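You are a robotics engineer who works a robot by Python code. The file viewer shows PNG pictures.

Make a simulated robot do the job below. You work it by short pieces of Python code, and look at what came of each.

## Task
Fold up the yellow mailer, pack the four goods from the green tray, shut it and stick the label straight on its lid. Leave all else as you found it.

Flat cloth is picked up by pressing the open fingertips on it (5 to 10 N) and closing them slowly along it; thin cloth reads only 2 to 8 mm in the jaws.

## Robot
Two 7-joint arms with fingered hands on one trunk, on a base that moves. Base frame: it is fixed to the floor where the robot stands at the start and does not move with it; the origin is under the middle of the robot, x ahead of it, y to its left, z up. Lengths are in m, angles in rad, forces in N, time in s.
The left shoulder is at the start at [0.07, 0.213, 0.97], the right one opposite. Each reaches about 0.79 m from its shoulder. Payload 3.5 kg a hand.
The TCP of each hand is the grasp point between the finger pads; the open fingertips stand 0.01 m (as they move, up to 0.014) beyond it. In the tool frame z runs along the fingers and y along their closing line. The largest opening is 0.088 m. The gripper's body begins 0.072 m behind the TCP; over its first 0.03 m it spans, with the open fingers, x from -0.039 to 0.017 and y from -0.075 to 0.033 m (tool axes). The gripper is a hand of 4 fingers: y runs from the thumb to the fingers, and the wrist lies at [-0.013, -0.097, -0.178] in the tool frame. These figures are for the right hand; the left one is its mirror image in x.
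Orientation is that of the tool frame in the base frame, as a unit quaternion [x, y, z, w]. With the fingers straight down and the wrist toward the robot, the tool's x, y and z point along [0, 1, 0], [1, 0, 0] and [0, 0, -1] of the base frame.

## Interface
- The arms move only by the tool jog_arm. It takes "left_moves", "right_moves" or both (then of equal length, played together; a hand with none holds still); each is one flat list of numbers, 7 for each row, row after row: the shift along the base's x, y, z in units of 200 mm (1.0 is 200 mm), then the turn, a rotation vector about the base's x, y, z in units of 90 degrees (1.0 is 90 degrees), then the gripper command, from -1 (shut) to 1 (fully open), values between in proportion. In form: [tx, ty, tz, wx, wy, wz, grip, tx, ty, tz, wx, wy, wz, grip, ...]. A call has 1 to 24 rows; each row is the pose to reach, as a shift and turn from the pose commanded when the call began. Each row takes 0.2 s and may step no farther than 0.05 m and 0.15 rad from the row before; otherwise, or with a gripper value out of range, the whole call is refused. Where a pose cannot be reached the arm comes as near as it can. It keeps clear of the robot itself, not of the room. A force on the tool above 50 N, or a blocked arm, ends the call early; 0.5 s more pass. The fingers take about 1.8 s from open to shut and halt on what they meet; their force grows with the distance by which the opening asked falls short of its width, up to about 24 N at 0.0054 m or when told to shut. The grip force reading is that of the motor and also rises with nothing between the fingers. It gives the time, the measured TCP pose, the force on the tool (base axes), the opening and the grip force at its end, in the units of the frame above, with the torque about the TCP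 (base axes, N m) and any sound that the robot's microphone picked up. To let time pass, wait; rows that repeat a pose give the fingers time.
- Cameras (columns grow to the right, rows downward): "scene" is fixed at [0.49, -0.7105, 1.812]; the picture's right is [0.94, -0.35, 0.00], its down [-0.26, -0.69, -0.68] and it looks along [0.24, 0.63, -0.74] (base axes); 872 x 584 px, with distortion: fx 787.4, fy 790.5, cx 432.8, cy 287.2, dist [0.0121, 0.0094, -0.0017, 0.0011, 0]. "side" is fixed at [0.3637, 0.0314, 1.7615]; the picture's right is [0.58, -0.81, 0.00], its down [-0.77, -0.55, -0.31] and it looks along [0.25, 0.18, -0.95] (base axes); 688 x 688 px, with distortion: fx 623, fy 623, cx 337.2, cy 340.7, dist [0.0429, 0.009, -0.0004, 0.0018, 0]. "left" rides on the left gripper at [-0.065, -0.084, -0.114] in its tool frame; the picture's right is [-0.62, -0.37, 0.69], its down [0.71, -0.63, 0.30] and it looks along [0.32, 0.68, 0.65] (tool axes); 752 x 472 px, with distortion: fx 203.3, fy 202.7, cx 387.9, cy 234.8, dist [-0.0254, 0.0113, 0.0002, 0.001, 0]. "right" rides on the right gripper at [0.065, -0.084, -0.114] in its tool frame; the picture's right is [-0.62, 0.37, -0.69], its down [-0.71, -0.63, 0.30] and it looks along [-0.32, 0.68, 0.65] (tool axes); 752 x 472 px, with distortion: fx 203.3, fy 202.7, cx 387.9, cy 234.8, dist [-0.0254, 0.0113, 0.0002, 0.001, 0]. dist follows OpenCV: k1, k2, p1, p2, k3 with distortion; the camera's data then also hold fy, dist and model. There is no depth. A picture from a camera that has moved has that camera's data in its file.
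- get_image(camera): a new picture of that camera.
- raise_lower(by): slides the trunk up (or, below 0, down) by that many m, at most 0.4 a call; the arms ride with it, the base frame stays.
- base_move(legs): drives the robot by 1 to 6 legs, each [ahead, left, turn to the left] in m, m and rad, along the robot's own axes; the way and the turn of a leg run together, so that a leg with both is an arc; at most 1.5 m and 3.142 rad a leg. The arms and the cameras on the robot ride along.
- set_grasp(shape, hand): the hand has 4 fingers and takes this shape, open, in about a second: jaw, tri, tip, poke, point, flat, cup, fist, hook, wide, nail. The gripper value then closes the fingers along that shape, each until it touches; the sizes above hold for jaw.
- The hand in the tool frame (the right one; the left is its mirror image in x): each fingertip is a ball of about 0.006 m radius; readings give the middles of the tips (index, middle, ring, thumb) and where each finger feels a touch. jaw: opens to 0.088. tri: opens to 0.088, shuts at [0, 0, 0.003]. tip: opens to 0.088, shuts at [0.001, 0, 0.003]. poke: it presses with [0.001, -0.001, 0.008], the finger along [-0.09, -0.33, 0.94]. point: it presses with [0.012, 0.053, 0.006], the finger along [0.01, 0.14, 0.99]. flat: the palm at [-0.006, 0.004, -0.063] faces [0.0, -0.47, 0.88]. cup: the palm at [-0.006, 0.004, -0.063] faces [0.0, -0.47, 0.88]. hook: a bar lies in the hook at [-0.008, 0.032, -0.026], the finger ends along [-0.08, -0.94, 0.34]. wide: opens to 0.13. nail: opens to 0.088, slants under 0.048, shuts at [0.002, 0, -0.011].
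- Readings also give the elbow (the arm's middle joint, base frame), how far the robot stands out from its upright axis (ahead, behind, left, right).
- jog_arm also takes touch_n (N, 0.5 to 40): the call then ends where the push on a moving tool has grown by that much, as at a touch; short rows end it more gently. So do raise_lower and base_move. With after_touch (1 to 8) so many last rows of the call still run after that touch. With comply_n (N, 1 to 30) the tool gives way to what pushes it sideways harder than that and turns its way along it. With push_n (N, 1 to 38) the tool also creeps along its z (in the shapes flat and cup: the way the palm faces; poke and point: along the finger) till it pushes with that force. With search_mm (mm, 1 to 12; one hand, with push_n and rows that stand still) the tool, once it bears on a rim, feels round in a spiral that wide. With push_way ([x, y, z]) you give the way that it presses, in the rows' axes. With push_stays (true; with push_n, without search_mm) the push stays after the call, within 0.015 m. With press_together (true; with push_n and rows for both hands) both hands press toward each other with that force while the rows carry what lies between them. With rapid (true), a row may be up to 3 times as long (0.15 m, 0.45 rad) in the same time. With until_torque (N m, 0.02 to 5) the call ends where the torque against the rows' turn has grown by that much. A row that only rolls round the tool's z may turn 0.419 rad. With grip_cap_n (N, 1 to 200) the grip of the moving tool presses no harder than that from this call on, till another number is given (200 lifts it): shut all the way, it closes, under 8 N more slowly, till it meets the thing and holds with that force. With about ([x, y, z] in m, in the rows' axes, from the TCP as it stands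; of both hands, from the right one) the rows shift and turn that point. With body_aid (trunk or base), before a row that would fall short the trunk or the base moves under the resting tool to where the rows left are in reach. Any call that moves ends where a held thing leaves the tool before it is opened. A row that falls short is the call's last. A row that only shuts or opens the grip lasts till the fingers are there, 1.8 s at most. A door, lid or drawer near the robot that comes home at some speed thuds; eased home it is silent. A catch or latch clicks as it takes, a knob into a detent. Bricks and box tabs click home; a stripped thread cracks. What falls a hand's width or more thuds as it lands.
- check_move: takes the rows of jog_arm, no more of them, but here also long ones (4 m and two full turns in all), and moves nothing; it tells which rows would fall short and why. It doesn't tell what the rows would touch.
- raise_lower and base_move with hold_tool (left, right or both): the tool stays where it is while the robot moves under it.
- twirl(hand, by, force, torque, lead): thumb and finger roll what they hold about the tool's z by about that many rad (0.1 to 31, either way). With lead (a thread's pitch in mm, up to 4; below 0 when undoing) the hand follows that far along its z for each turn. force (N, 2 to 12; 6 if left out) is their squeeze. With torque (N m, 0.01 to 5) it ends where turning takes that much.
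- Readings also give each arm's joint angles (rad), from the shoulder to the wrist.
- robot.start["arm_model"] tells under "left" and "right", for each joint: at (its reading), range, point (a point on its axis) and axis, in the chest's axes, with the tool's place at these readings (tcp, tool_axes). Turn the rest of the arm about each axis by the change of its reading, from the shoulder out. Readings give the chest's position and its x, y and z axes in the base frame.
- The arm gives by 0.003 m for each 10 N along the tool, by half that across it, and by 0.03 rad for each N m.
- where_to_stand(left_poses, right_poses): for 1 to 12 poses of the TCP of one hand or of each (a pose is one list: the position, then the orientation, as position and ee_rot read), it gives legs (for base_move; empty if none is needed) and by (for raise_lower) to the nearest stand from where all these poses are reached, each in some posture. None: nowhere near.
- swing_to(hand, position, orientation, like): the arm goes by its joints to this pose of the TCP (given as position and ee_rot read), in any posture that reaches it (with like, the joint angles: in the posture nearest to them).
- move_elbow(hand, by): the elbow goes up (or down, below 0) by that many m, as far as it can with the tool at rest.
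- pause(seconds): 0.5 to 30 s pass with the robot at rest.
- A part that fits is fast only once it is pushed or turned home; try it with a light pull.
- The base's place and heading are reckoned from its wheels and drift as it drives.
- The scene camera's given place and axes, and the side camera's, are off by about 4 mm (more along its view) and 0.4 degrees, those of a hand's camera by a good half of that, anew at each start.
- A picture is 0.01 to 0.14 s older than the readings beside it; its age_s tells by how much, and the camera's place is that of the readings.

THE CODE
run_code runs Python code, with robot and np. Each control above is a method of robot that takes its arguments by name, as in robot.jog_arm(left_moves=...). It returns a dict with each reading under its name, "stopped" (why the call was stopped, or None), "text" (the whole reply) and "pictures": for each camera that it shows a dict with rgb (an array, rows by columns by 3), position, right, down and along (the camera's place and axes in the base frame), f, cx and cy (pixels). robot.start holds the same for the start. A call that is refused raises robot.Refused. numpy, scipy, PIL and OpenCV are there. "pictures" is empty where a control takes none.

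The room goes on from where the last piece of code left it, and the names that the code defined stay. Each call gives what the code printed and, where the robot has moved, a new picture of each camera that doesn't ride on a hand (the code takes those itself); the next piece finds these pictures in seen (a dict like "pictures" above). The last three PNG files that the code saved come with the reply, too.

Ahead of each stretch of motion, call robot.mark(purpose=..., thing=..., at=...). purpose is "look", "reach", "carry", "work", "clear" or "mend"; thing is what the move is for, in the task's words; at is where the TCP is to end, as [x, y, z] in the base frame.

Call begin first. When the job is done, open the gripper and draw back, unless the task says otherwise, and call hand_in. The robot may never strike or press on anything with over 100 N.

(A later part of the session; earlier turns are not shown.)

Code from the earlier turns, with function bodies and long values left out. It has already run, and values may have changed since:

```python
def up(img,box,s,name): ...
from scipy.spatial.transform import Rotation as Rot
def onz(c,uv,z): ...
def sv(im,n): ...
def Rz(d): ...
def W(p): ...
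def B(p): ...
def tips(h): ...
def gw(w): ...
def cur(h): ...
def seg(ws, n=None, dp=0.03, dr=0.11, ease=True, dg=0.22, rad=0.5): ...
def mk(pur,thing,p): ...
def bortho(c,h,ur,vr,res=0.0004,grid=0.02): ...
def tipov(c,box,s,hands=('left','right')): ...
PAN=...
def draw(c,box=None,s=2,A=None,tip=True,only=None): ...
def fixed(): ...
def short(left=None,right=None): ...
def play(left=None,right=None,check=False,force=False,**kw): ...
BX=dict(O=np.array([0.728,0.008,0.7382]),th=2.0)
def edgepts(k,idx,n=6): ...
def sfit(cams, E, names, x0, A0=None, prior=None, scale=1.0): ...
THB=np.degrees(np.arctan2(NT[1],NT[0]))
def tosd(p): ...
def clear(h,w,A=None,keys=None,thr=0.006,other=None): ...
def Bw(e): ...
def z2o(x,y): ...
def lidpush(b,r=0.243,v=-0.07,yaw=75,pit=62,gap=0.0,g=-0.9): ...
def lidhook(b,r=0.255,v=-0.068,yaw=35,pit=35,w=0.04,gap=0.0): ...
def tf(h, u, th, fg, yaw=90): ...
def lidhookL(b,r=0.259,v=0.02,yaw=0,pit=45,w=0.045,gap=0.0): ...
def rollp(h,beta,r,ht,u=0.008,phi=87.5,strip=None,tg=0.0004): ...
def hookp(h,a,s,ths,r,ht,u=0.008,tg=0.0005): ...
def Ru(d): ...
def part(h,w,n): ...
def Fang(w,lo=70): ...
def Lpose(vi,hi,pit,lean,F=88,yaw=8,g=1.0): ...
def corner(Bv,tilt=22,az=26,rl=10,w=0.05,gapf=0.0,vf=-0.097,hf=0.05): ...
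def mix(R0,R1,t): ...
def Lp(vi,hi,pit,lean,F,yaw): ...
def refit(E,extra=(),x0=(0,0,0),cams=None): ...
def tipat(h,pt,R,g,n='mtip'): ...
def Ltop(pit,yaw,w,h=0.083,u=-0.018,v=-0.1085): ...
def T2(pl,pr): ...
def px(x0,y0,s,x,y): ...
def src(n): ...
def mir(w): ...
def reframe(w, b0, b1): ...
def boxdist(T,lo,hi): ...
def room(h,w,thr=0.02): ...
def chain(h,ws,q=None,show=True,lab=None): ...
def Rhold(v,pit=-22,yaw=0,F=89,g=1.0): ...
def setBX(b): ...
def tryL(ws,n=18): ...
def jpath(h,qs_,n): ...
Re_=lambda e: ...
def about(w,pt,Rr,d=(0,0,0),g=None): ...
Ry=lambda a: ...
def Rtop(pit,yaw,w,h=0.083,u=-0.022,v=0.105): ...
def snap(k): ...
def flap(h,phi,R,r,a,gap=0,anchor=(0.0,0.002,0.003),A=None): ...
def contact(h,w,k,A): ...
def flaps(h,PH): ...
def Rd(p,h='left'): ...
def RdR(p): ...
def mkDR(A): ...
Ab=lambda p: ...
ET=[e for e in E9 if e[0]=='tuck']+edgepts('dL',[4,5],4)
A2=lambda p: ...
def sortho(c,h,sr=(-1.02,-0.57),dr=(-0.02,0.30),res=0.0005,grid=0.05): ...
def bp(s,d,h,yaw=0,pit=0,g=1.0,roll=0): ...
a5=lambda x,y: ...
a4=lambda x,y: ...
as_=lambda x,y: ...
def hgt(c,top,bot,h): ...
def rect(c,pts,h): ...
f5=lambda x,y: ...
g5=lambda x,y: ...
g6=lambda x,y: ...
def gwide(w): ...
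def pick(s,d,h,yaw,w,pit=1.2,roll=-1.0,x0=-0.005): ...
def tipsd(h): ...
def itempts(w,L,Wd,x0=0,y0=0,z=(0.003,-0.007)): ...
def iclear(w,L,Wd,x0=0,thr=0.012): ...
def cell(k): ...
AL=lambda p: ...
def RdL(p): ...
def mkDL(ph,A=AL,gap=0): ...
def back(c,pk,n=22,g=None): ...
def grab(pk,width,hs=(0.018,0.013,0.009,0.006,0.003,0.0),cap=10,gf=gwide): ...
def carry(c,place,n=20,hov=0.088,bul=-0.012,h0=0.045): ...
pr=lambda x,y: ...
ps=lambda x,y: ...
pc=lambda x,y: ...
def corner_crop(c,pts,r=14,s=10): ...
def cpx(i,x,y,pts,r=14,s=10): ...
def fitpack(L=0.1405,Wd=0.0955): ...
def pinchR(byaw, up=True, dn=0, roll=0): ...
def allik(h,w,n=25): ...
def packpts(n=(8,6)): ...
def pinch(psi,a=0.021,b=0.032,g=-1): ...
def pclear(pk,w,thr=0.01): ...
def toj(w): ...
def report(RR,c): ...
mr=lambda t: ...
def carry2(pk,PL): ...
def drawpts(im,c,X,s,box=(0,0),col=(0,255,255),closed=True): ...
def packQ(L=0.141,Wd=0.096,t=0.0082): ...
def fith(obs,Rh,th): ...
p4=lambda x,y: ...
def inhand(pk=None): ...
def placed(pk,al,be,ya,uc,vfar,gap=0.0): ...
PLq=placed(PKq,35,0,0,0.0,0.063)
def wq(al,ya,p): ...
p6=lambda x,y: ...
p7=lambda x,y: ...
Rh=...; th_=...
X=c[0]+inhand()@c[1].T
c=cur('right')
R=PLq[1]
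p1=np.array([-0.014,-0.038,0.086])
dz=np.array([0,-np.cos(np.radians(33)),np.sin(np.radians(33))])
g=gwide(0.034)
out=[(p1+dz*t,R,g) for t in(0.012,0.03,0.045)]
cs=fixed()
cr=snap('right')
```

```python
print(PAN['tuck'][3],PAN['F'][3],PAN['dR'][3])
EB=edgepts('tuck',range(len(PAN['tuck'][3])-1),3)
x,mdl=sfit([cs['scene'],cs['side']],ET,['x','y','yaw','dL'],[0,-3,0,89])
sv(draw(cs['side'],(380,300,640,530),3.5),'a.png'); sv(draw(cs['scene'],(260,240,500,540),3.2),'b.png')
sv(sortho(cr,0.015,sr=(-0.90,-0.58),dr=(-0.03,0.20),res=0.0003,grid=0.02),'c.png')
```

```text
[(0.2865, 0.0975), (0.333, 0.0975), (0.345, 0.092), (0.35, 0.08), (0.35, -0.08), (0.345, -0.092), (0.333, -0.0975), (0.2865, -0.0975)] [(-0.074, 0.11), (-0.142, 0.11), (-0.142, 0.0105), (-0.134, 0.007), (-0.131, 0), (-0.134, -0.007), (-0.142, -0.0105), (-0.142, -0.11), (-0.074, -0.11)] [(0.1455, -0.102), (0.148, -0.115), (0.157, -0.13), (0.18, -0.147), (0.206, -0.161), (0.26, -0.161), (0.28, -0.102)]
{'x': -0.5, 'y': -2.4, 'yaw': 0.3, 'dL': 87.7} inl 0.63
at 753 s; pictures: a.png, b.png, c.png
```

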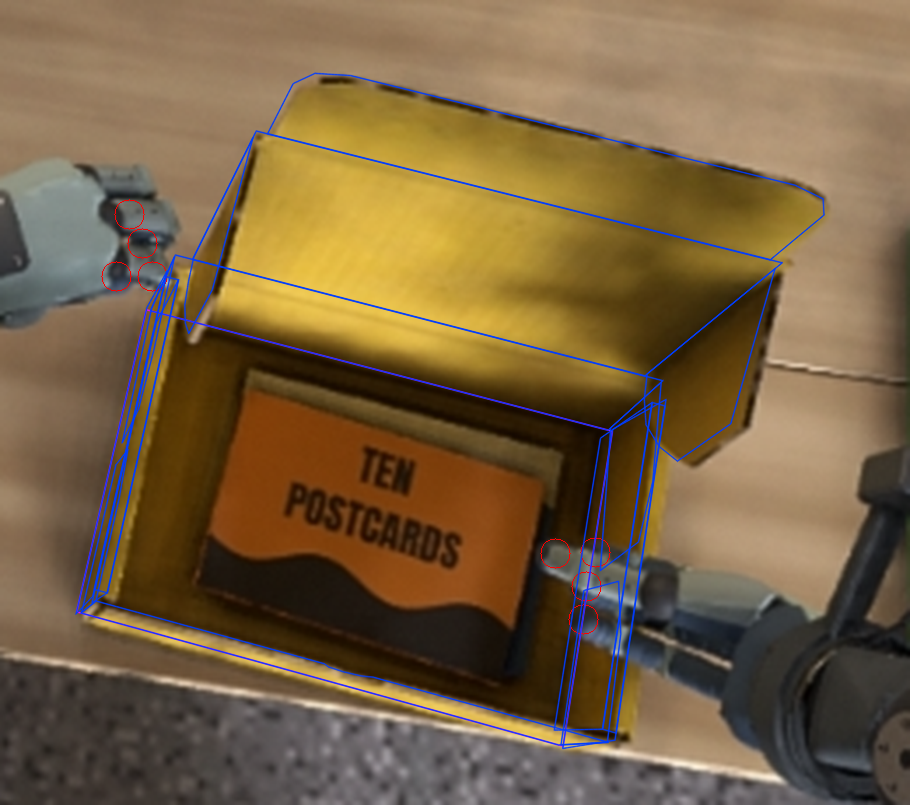

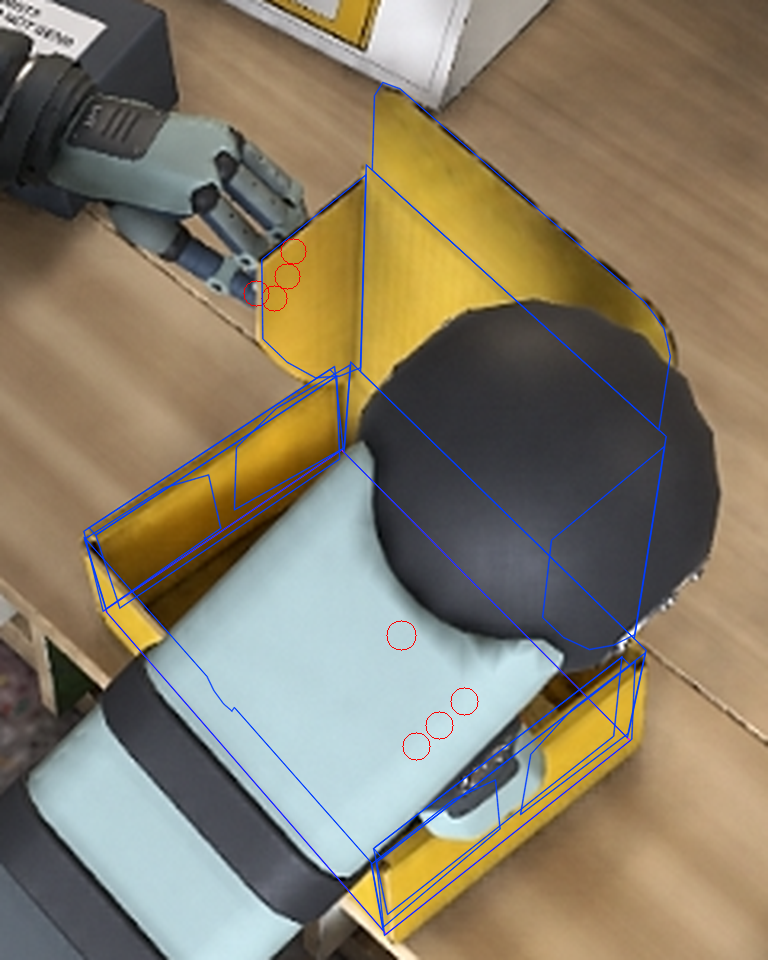

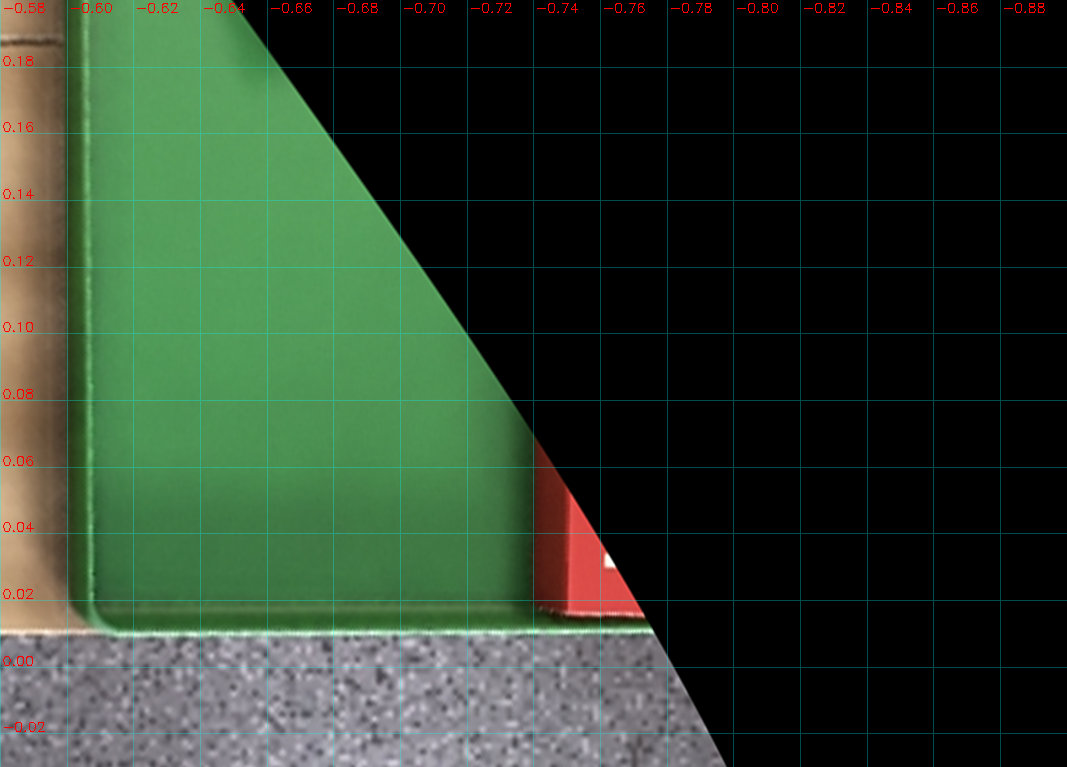

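```python
wL=0.082
PKl=pick(-0.801,0.0105+0.0065+wL/2,0.034,-1.0,wL,pit=0.0,roll=1.0,x0=-0.006)
c=cur('right'); mr=lambda t:mix(c[1],PKl[1],t); print(Rot.from_matrix(PKl[1]@c[1].T).magnitude())
ws=[c,(np.array([-0.03,-0.125,0.122]),mr(0.08),c[2]),(np.array([-0.02,-0.27,0.10]),mr(0.45),gwide(0.06)),(PKl[0]+[0,0.01,0.03],mr(0.9),PKl[2]),PKl]
RR=seg(ws,n=22,dr=0.12)
for i,w in enumerate(RR):
    a_=clear('right',toj(w),thr=0.016)
    if a_: print(i,w[0].round(3),a_)
chain('right',RR[3::3]); print(short(right=RR))
```

```text
1.8290831668634293
0 [-0.017 -0.088  0.112] ['eFR:rdip 13', 'oR:rdip 9', 'tR:rdip 9', 'iR:rdip 9']
1 [-0.022 -0.101  0.116] ['oR:rtip 14', 'tR:rtip 14', 'iR:rtip 15']
20 [ 0.019 -0.441  0.042] ['tray:mtip 12']
21 [ 0.019 -0.444  0.034] ['tray:mtip 5']
   0 [-0.029 -0.133  0.12 ] [-85.5 -50.4  18.4] [2.43 0.52 0.23 2.39 0.25 0.23 1.35] [0. 0.]
   1 [-0.025 -0.191  0.112] [-69.8 -41.   21.5] [2.48 0.73 0.15 2.36 0.38 0.22 0.9 ] [0. 0.]
   2 [-0.021 -0.259  0.102] [-50.9 -29.3  21.9] [ 2.59  0.77 -0.11  2.3   0.26  0.21  0.4 ] [0. 0.]
   3 [-0.007 -0.326  0.088] [-31.8 -17.7  18.6] [ 2.46  0.5  -0.48  2.18 -0.27  0.2   0.03] [0. 0.]
   4 [ 0.008 -0.387  0.075] [-15.3  -8.7  12.6] [ 2.26  0.41 -0.7   2.02 -0.65  0.22 -0.25] [0. 0.]
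   5 [ 0.019 -0.433  0.061] [-3.  -3.   6.1] [ 2.16  0.49 -0.76  1.87 -0.79  0.23 -0.5 ] [0. 0.]
   6 [ 0.019 -0.444  0.034] [ 5.1 -0.   1. ] [ 2.08  0.58 -0.7   1.8  -0.8   0.28 -0.72] [0. 0.]
None
at 753 s; pictures: scene, side
```

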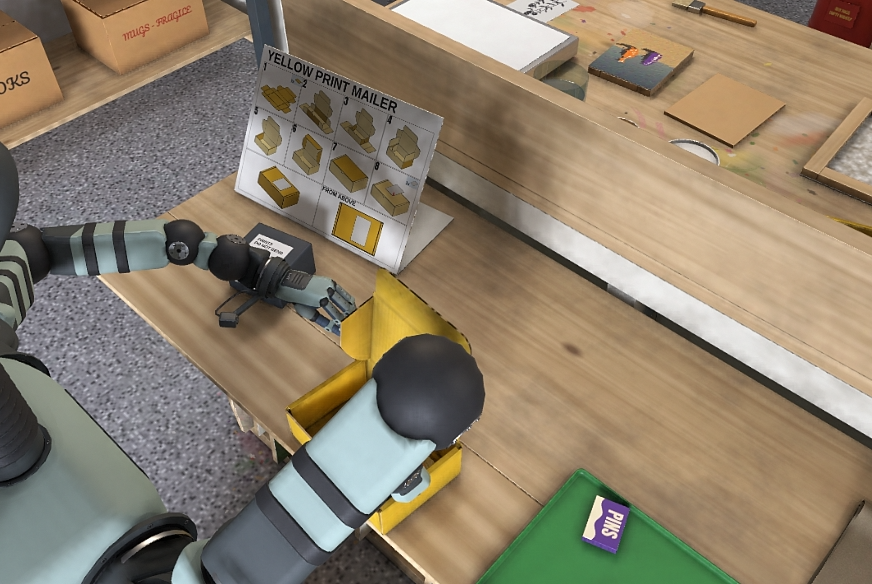

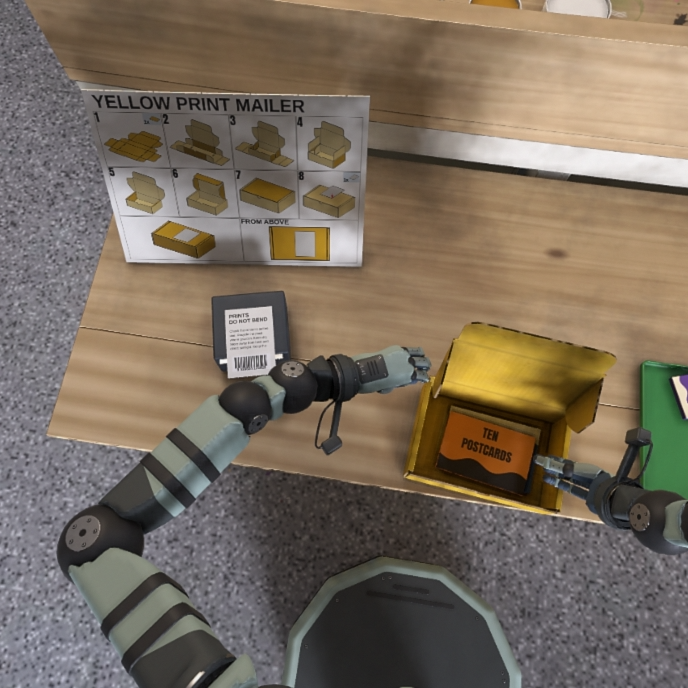

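```python
ws[1]=(np.array([-0.03,-0.115,0.130]),mr(0.06),c[2]); RR=seg(ws,n=22,dr=0.12)
mk('reach','LOW TIDE (one of the four goods)',PKl[0])
r=play(right=RR)
cs=fixed(); cr=snap('right'); sv(tipov(cr,(0,0,752,472),1.6),'a.png')
sv(sortho(cr,0.014,sr=(-0.90,-0.70),dr=(-0.02,0.14),res=0.0002,grid=0.01),'c.png')
print([np.round(tosd(W(t)),4) for t in tips('right')])
sv(np.hstack([draw(cs['side'],(380,300,640,560),3),draw(cs['scene'],(260,240,500,540),2.6)]),'b.png')
```

```text
t 758.7 stopped: None
  l box [0.054 0.13  0.131] F [ 0.6  0.2 -0.5] w 0.0023 gf 0.1 q [0.909, 0.991, 2.007, 1.775, 0.389, -0.304, -2.08]
  r box [ 0.02  -0.443  0.034] F [ 0.4 -0.4 -0.4] w 0.0803 gf 0.1 q [2.344, 0.857, -0.522, 1.85, -0.433, 0.173, -0.944]
[array([-0.79 ,  0.105,  0.031]), array([-0.804,  0.106,  0.031]), array([-0.819,  0.106,  0.033]), array([-0.793,  0.012,  0.032])]
at 759 s; pictures: scene, side, a.png, c.png, b.png
```

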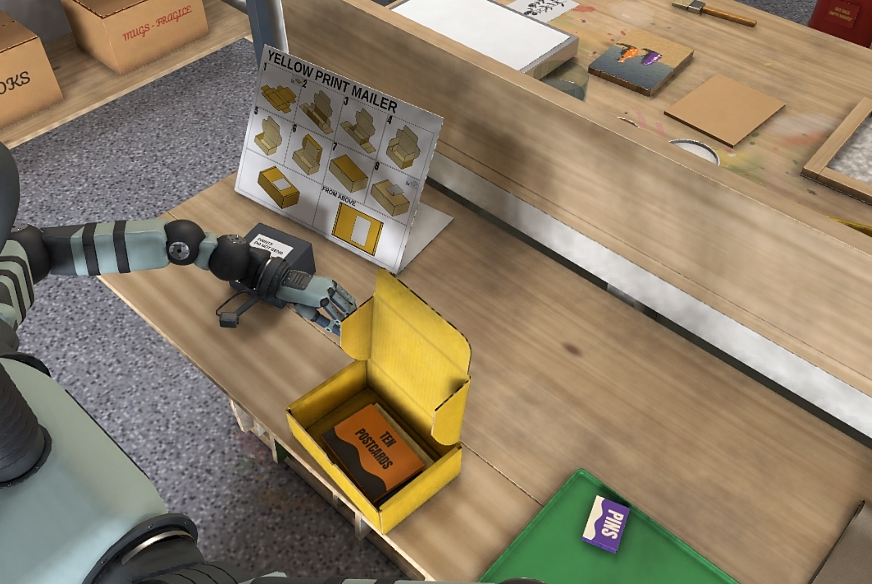

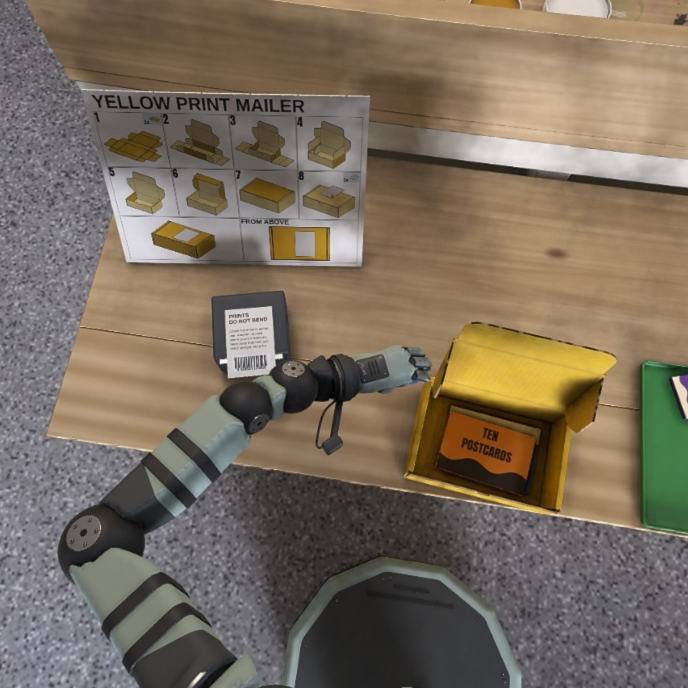

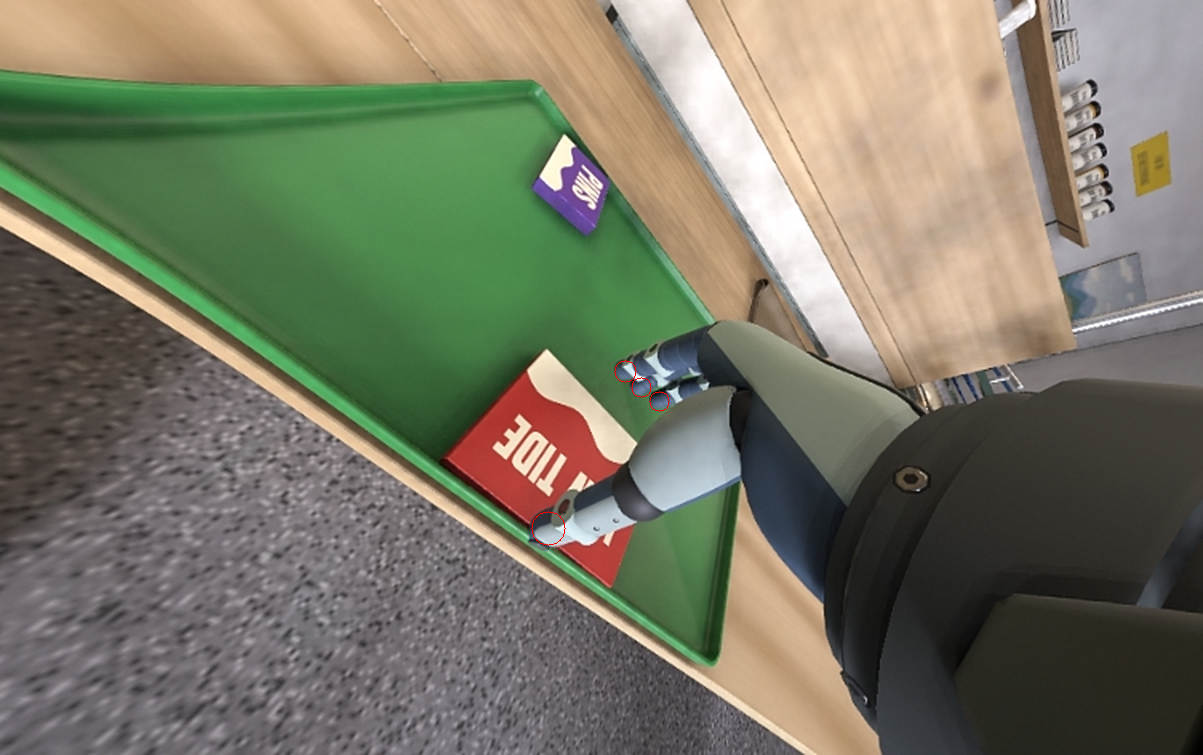

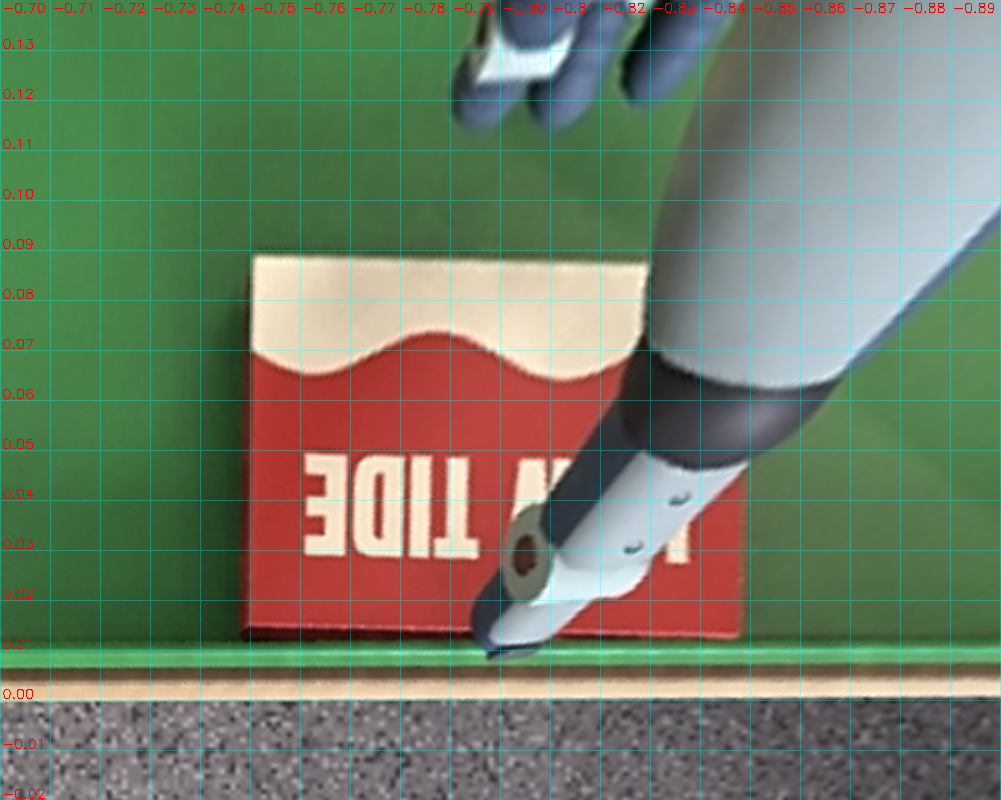

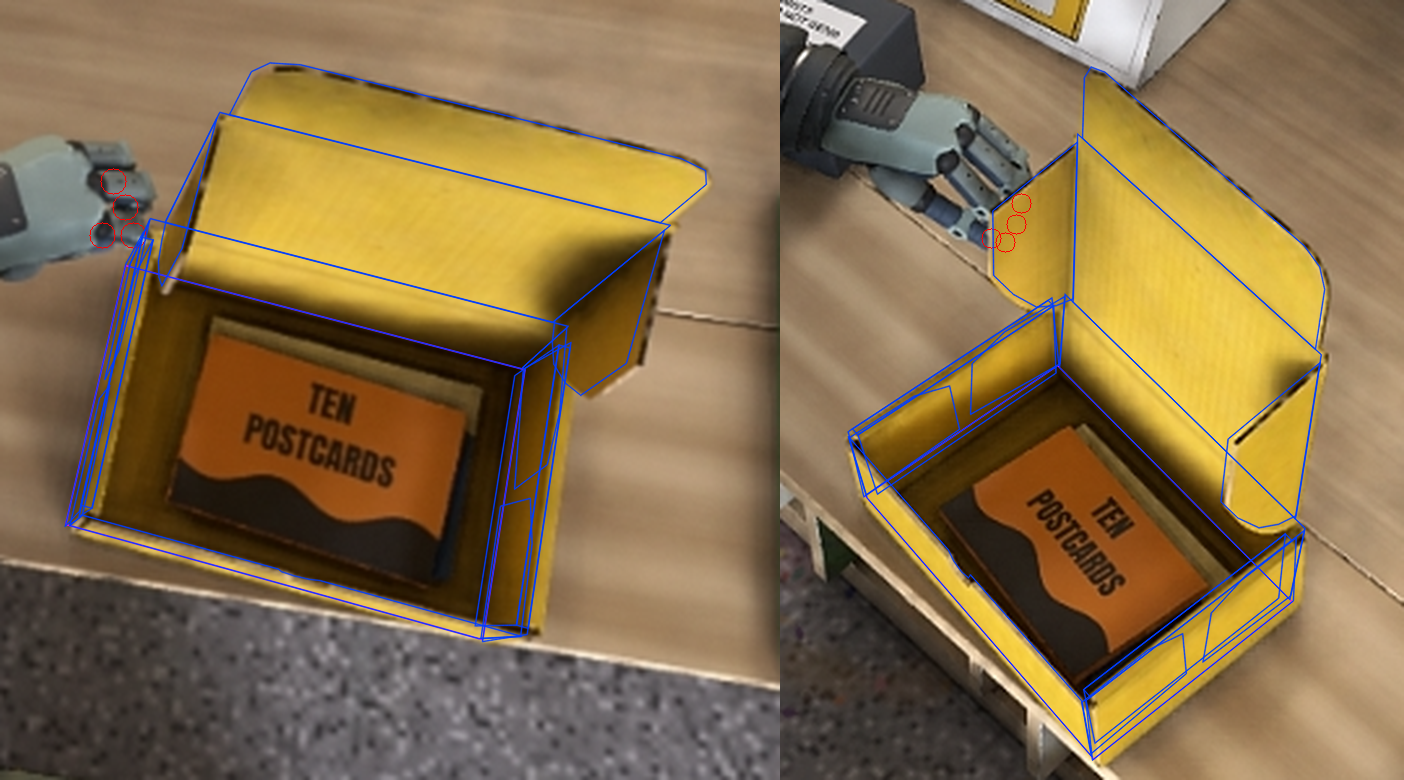

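```python
eD=Rz(THB-BX['th'])@np.array([1,0,0.]); eS=Rz(THB-BX['th'])@np.array([0,1,0.])
c=cur('right'); g=gwide(wL); p=c[0]-0.003*eD-0.003*eS
r=play(right=[(np.r_[p[:2],h],PKl[1],g) for h in(0.028,0.024,0.021,0.018,0.016)],touch_n=2)
print([np.round(tosd(W(t)),4) for t in tips('right')])
c=cur('right')
if r['stopped']:
    mk('work','LOW TIDE (nudge it off the rim)',c[0]+0.022*eD)
    r=play(right=[(c[0]+eD*t+[0,0,-0.0003],PKl[1],g) for t in(0.003,0.007,0.012,0.017,0.021)],touch_n=6)
    print([np.round(tosd(W(t)),4) for t in tips('right')])
cr=snap('right'); sv(sortho(cr,0.014,sr=(-0.90,-0.70),dr=(-0.02,0.14),res=0.0002,grid=0.01),'c.png')
```

```text
t 760.3 stopped: stopped in row 5 (right hand): the force on the tool changed by as much as was asked; the commanded pose now lies on the row's line, as far along as the tool got
  l box [0.054 0.13  0.131] F [ 0.7 -0.7  0.5] w 0.0023 gf 0.2 q [0.909, 0.991, 2.007, 1.775, 0.389, -0.304, -2.08]
  r box [ 0.017 -0.447  0.02 ] F [0.3 0.1 1.1] w 0.0833 gf 0.0 q [2.29, 0.878, -0.492, 1.826, -0.438, 0.192, -0.962]
  | right_touch: [-, -, -, [-0.0002, -0.0474, 0.0063]]
[array([-0.794,  0.102,  0.017]), array([-0.808,  0.103,  0.017]), array([-0.822,  0.103,  0.02 ]), array([-0.798,  0.007,  0.019])]
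t 761.8 stopped: None
  l box [0.054 0.13  0.131] F [ 0.   1.7 -0.5] w 0.0023 gf 0.1 q [0.909, 0.991, 2.007, 1.775, 0.389, -0.304, -2.08]
  r box [ 0.037 -0.444  0.021] F [-0.5  0.1  1.5] w 0.0829 gf 0.0 q [2.25, 0.867, -0.426, 1.763, -0.41, 0.159, -0.913]
  | right_touch: [-, -, -, [0.0004, -0.0473, 0.0079]]
[array([-0.793,  0.122,  0.018]), array([-0.807,  0.123,  0.018]), array([-0.822,  0.123,  0.021]), array([-0.796,  0.03 ,  0.02 ])]
at 762 s; pictures: scene, side, c.png
```

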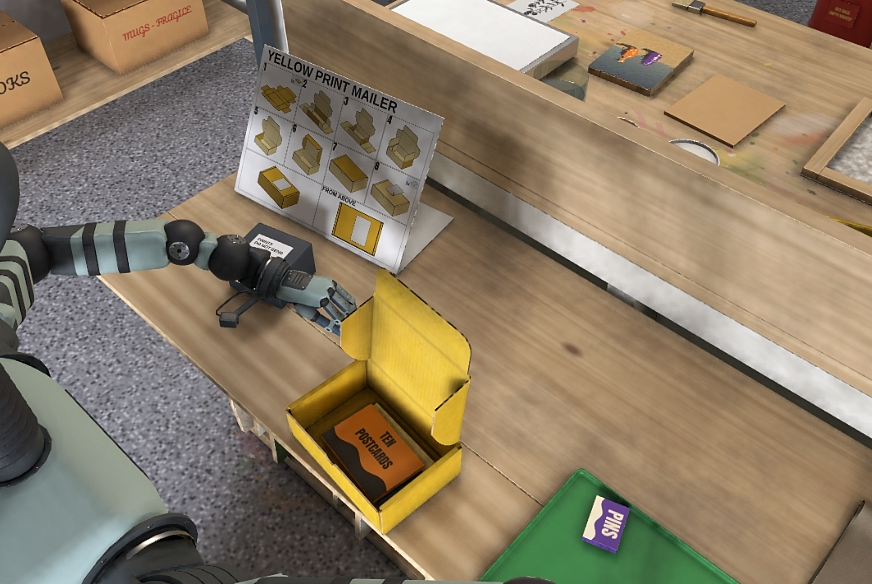

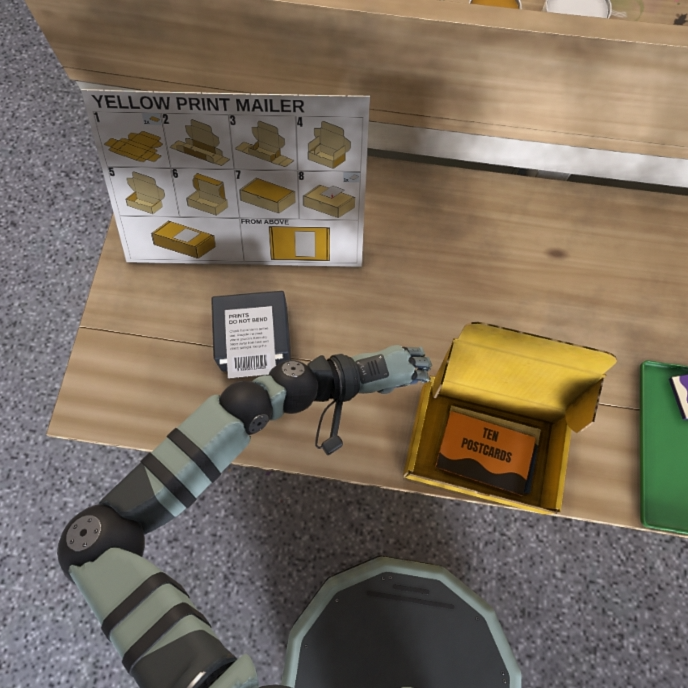

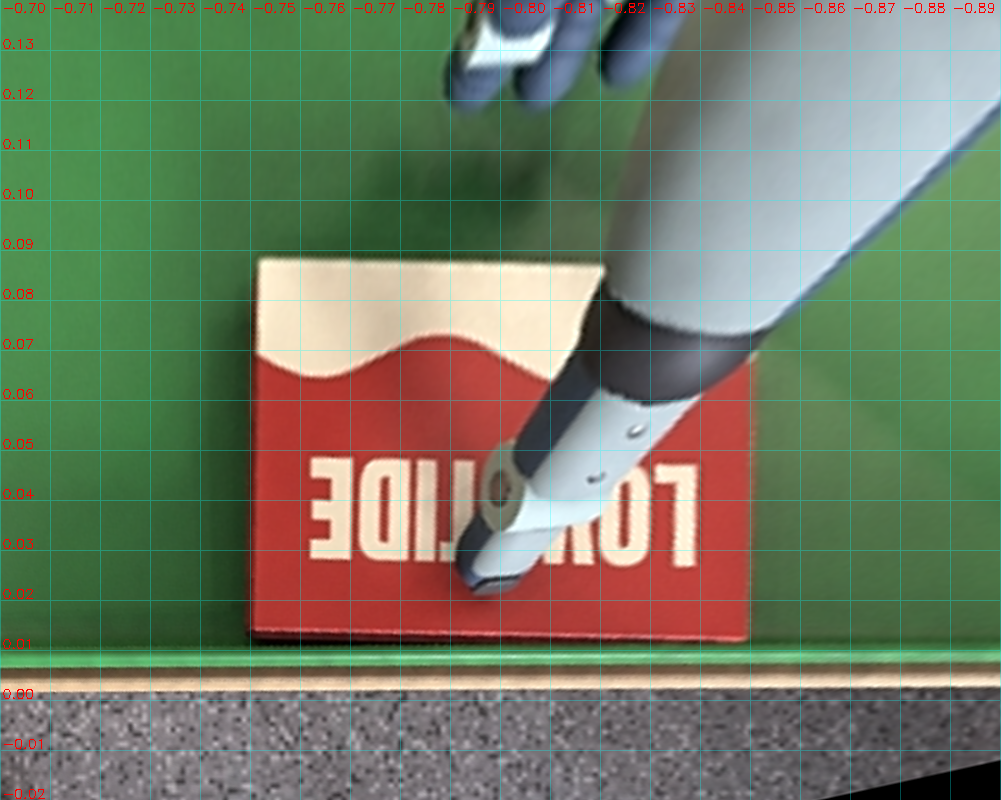

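```python
c=cur('right')
mk('work','LOW TIDE (drag it off the rim)',c[0]+0.022*eD)
r=play(right=[(c[0]+eD*t,PKl[1],g) for t in(0,0,0.003,0.008,0.014,0.019,0.022)],push_n=7,push_way=[0,0,-1])
print([np.round(tosd(W(t)),4) for t in tips('right')])
cr=snap('right'); sv(sortho(cr,0.014,sr=(-0.90,-0.70),dr=(-0.02,0.14),res=0.0002,grid=0.01),'c.png')
```

```text
t 763.7 stopped: None
  l box [0.054 0.131 0.132] F [0.1 1.1 0. ] w 0.0023 gf 0.1 q [0.909, 0.991, 2.007, 1.773, 0.389, -0.304, -2.08]
  r box [ 0.059 -0.441  0.019] F [-2.1 -0.5  7.3] w 0.0836 gf 0.0 q [2.183, 0.845, -0.346, 1.686, -0.37, 0.126, -0.853]
  | right_touch: [-, -, -, [-0.0006, -0.0492, 0.006]]
[array([-0.792,  0.144,  0.015]), array([-0.806,  0.145,  0.015]), array([-0.821,  0.146,  0.018]), array([-0.797,  0.049,  0.018])]
at 764 s; pictures: scene, side, c.png
```

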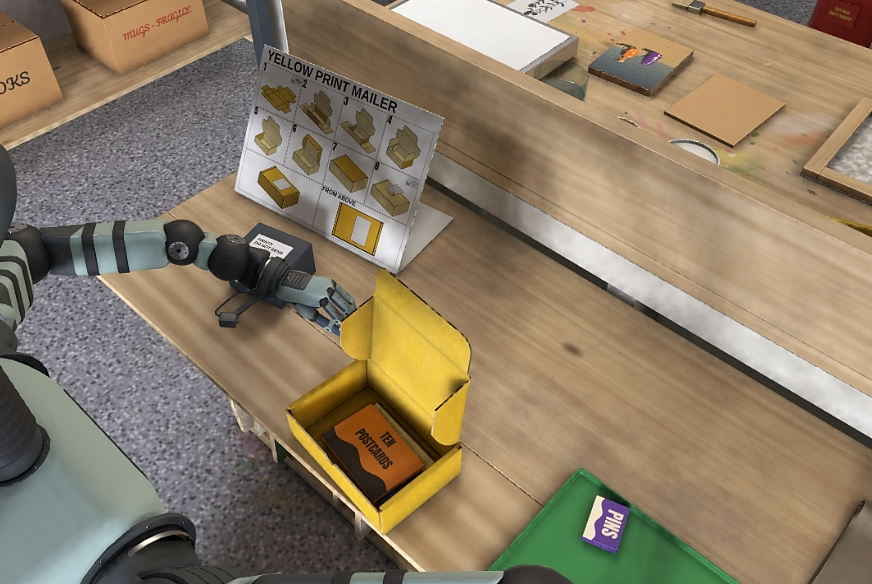

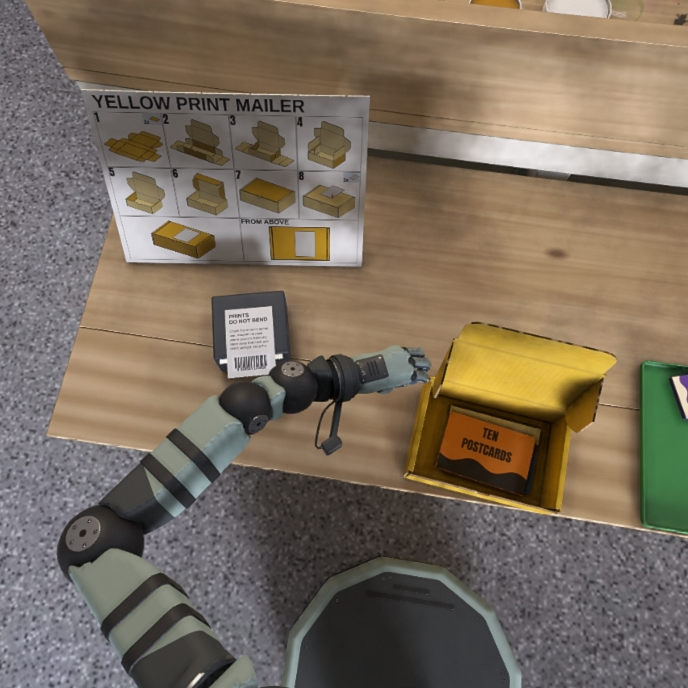

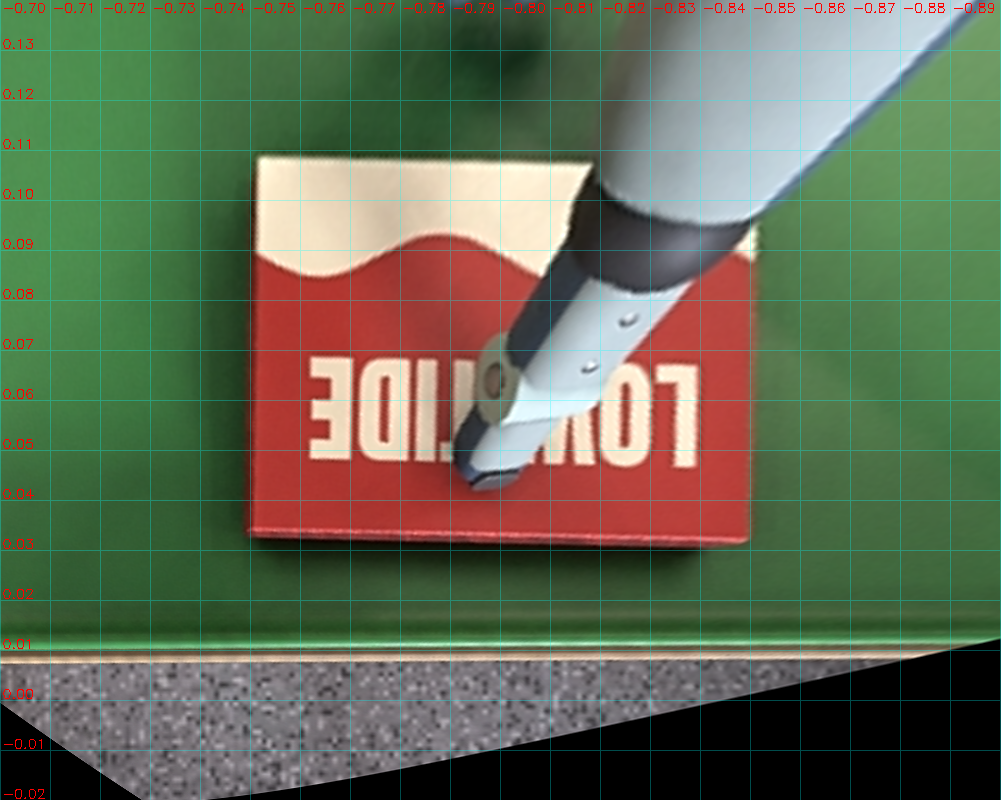

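```python
PKl=pick(-0.8005,0.0725,0.022,-1.2,0.086,pit=0.5,roll=1.5,x0=-0.007)
c=cur('right'); st=(c[0]-[0,0,0.004],PKl[1],g)
mk('reach','LOW TIDE (one of the four goods)',np.r_[PKl[0][:2],0.011])
RR=seg([c,(c[0]+[0,0,0.007]-0.003*eD,PKl[1],PKl[2]),(PKl[0]+[0,0,0.004],PKl[1],PKl[2]),PKl],n=5)
r=play(right=RR,start={'right':st},force=True)
print([np.round(tosd(W(t)),4) for t in tips('right')])
cr=snap('right'); sv(sortho(cr,0.014,sr=(-0.90,-0.70),dr=(-0.02,0.14),res=0.0002,grid=0.01),'c.png')
```

```text
t 765.1 stopped: None
  l box [0.054 0.131 0.131] F [ 0.1 -1.   0. ] w 0.0023 gf 0.0 q [0.909, 0.993, 2.007, 1.775, 0.389, -0.304, -2.08]
  r box [ 0.034 -0.442  0.024] F [-1.   0.7 -0.5] w 0.0848 gf 0.1 q [2.267, 0.864, -0.443, 1.789, -0.419, 0.175, -0.922]
[array([-0.791,  0.121,  0.021]), array([-0.805,  0.122,  0.02 ]), array([-0.819,  0.123,  0.024]), array([-0.794,  0.025,  0.022])]
at 765 s; pictures: scene, side, c.png
```

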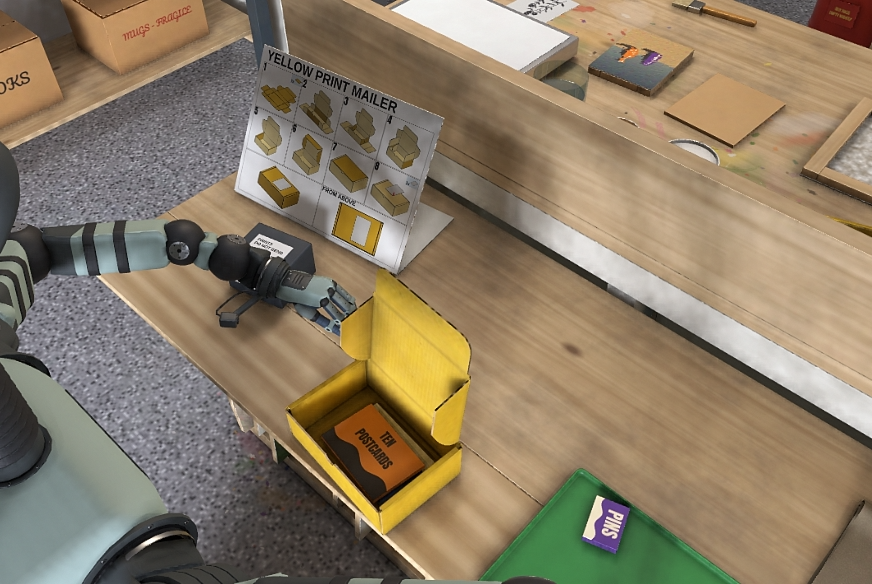

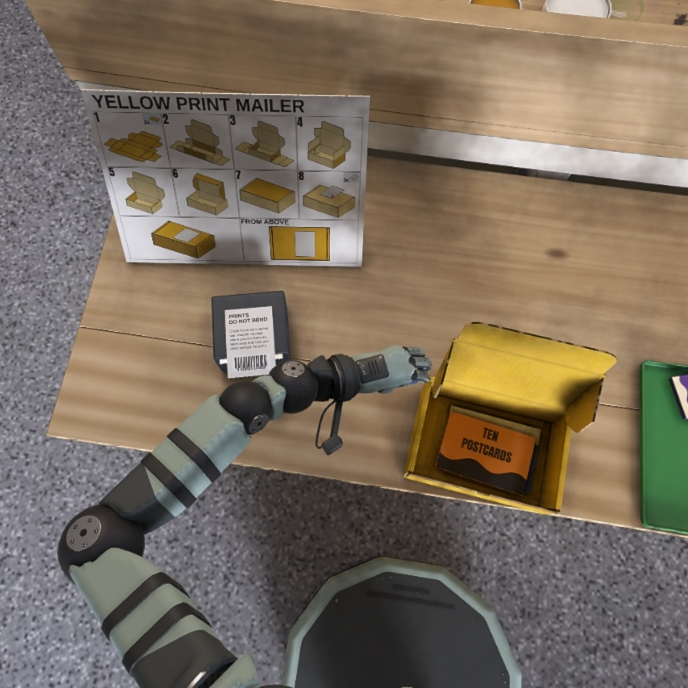

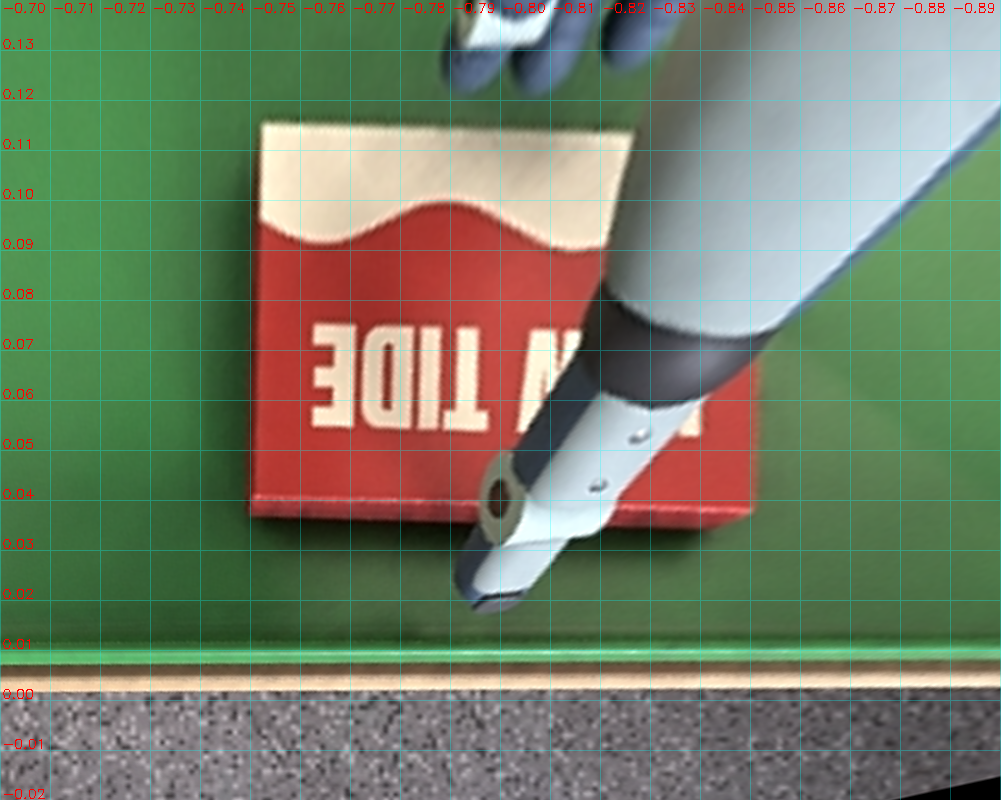

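```python
PKl=pick(-0.8012,0.0765,0.022,-1.4,0.086,pit=0.5,roll=1.5,x0=-0.007)
r=play(right=[(np.r_[PKl[0][:2],h],PKl[1],PKl[2]) for h in(0.02,0.016,0.013,0.010,0.007,0.005)],touch_n=3)
c=cur('right'); g=gwide(0.074-0.012)
r=play(right=[(c[0],PKl[1],g)]*7,push_n=4,push_way=[0,0,-1],grip_cap_n=10)
print([np.round(tosd(W(t)),4) for t in tips('right')])
cr=snap('right'); sv(tipov(cr,(230,150,480,400),4),'a.png')
```

```text
t 766.6 stopped: stopped in row 5 (right hand): the force on the tool changed by as much as was asked; the commanded pose now lies on the row's line, as far along as the tool got
  l box [0.054 0.131 0.131] F [-0.5 -0.4  1. ] w 0.0023 gf 0.1 q [0.909, 0.991, 2.007, 1.775, 0.389, -0.304, -2.08]
  r box [ 0.037 -0.44   0.013] F [-0.1 -0.2  0.4] w 0.0848 gf 0.1 q [2.213, 0.88, -0.4, 1.759, -0.419, 0.185, -0.913]
t 768.1 stopped: None
  l box [0.054 0.132 0.131] F [-0.2  0.1  0.2] w 0.0023 gf 0.0 q [0.909, 0.991, 2.007, 1.773, 0.389, -0.304, -2.08]
  r box [ 0.038 -0.44   0.012] F [-0.3 -1.   4.7] w 0.0723 gf 9.7 q [2.208, 0.881, -0.394, 1.756, -0.421, 0.187, -0.915]
  | left_mean force: [-0.22, -0.02, -0.21]
  | right_mean force: [-0.1, -0.13, 3.18]
  | right_touch: [[0.0044, 0.0368, 0.0017], [-0.0107, 0.0381, 0.0067], [-0.0236, 0.0364, -0.0007], [0.0003, -0.0388, 0.0018]]
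[array([-0.788,  0.119,  0.009]), array([-0.804,  0.118,  0.009]), array([-0.818,  0.118,  0.012]), array([-0.79 ,  0.036,  0.009])]
at 768 s; pictures: scene, side, a.png
```

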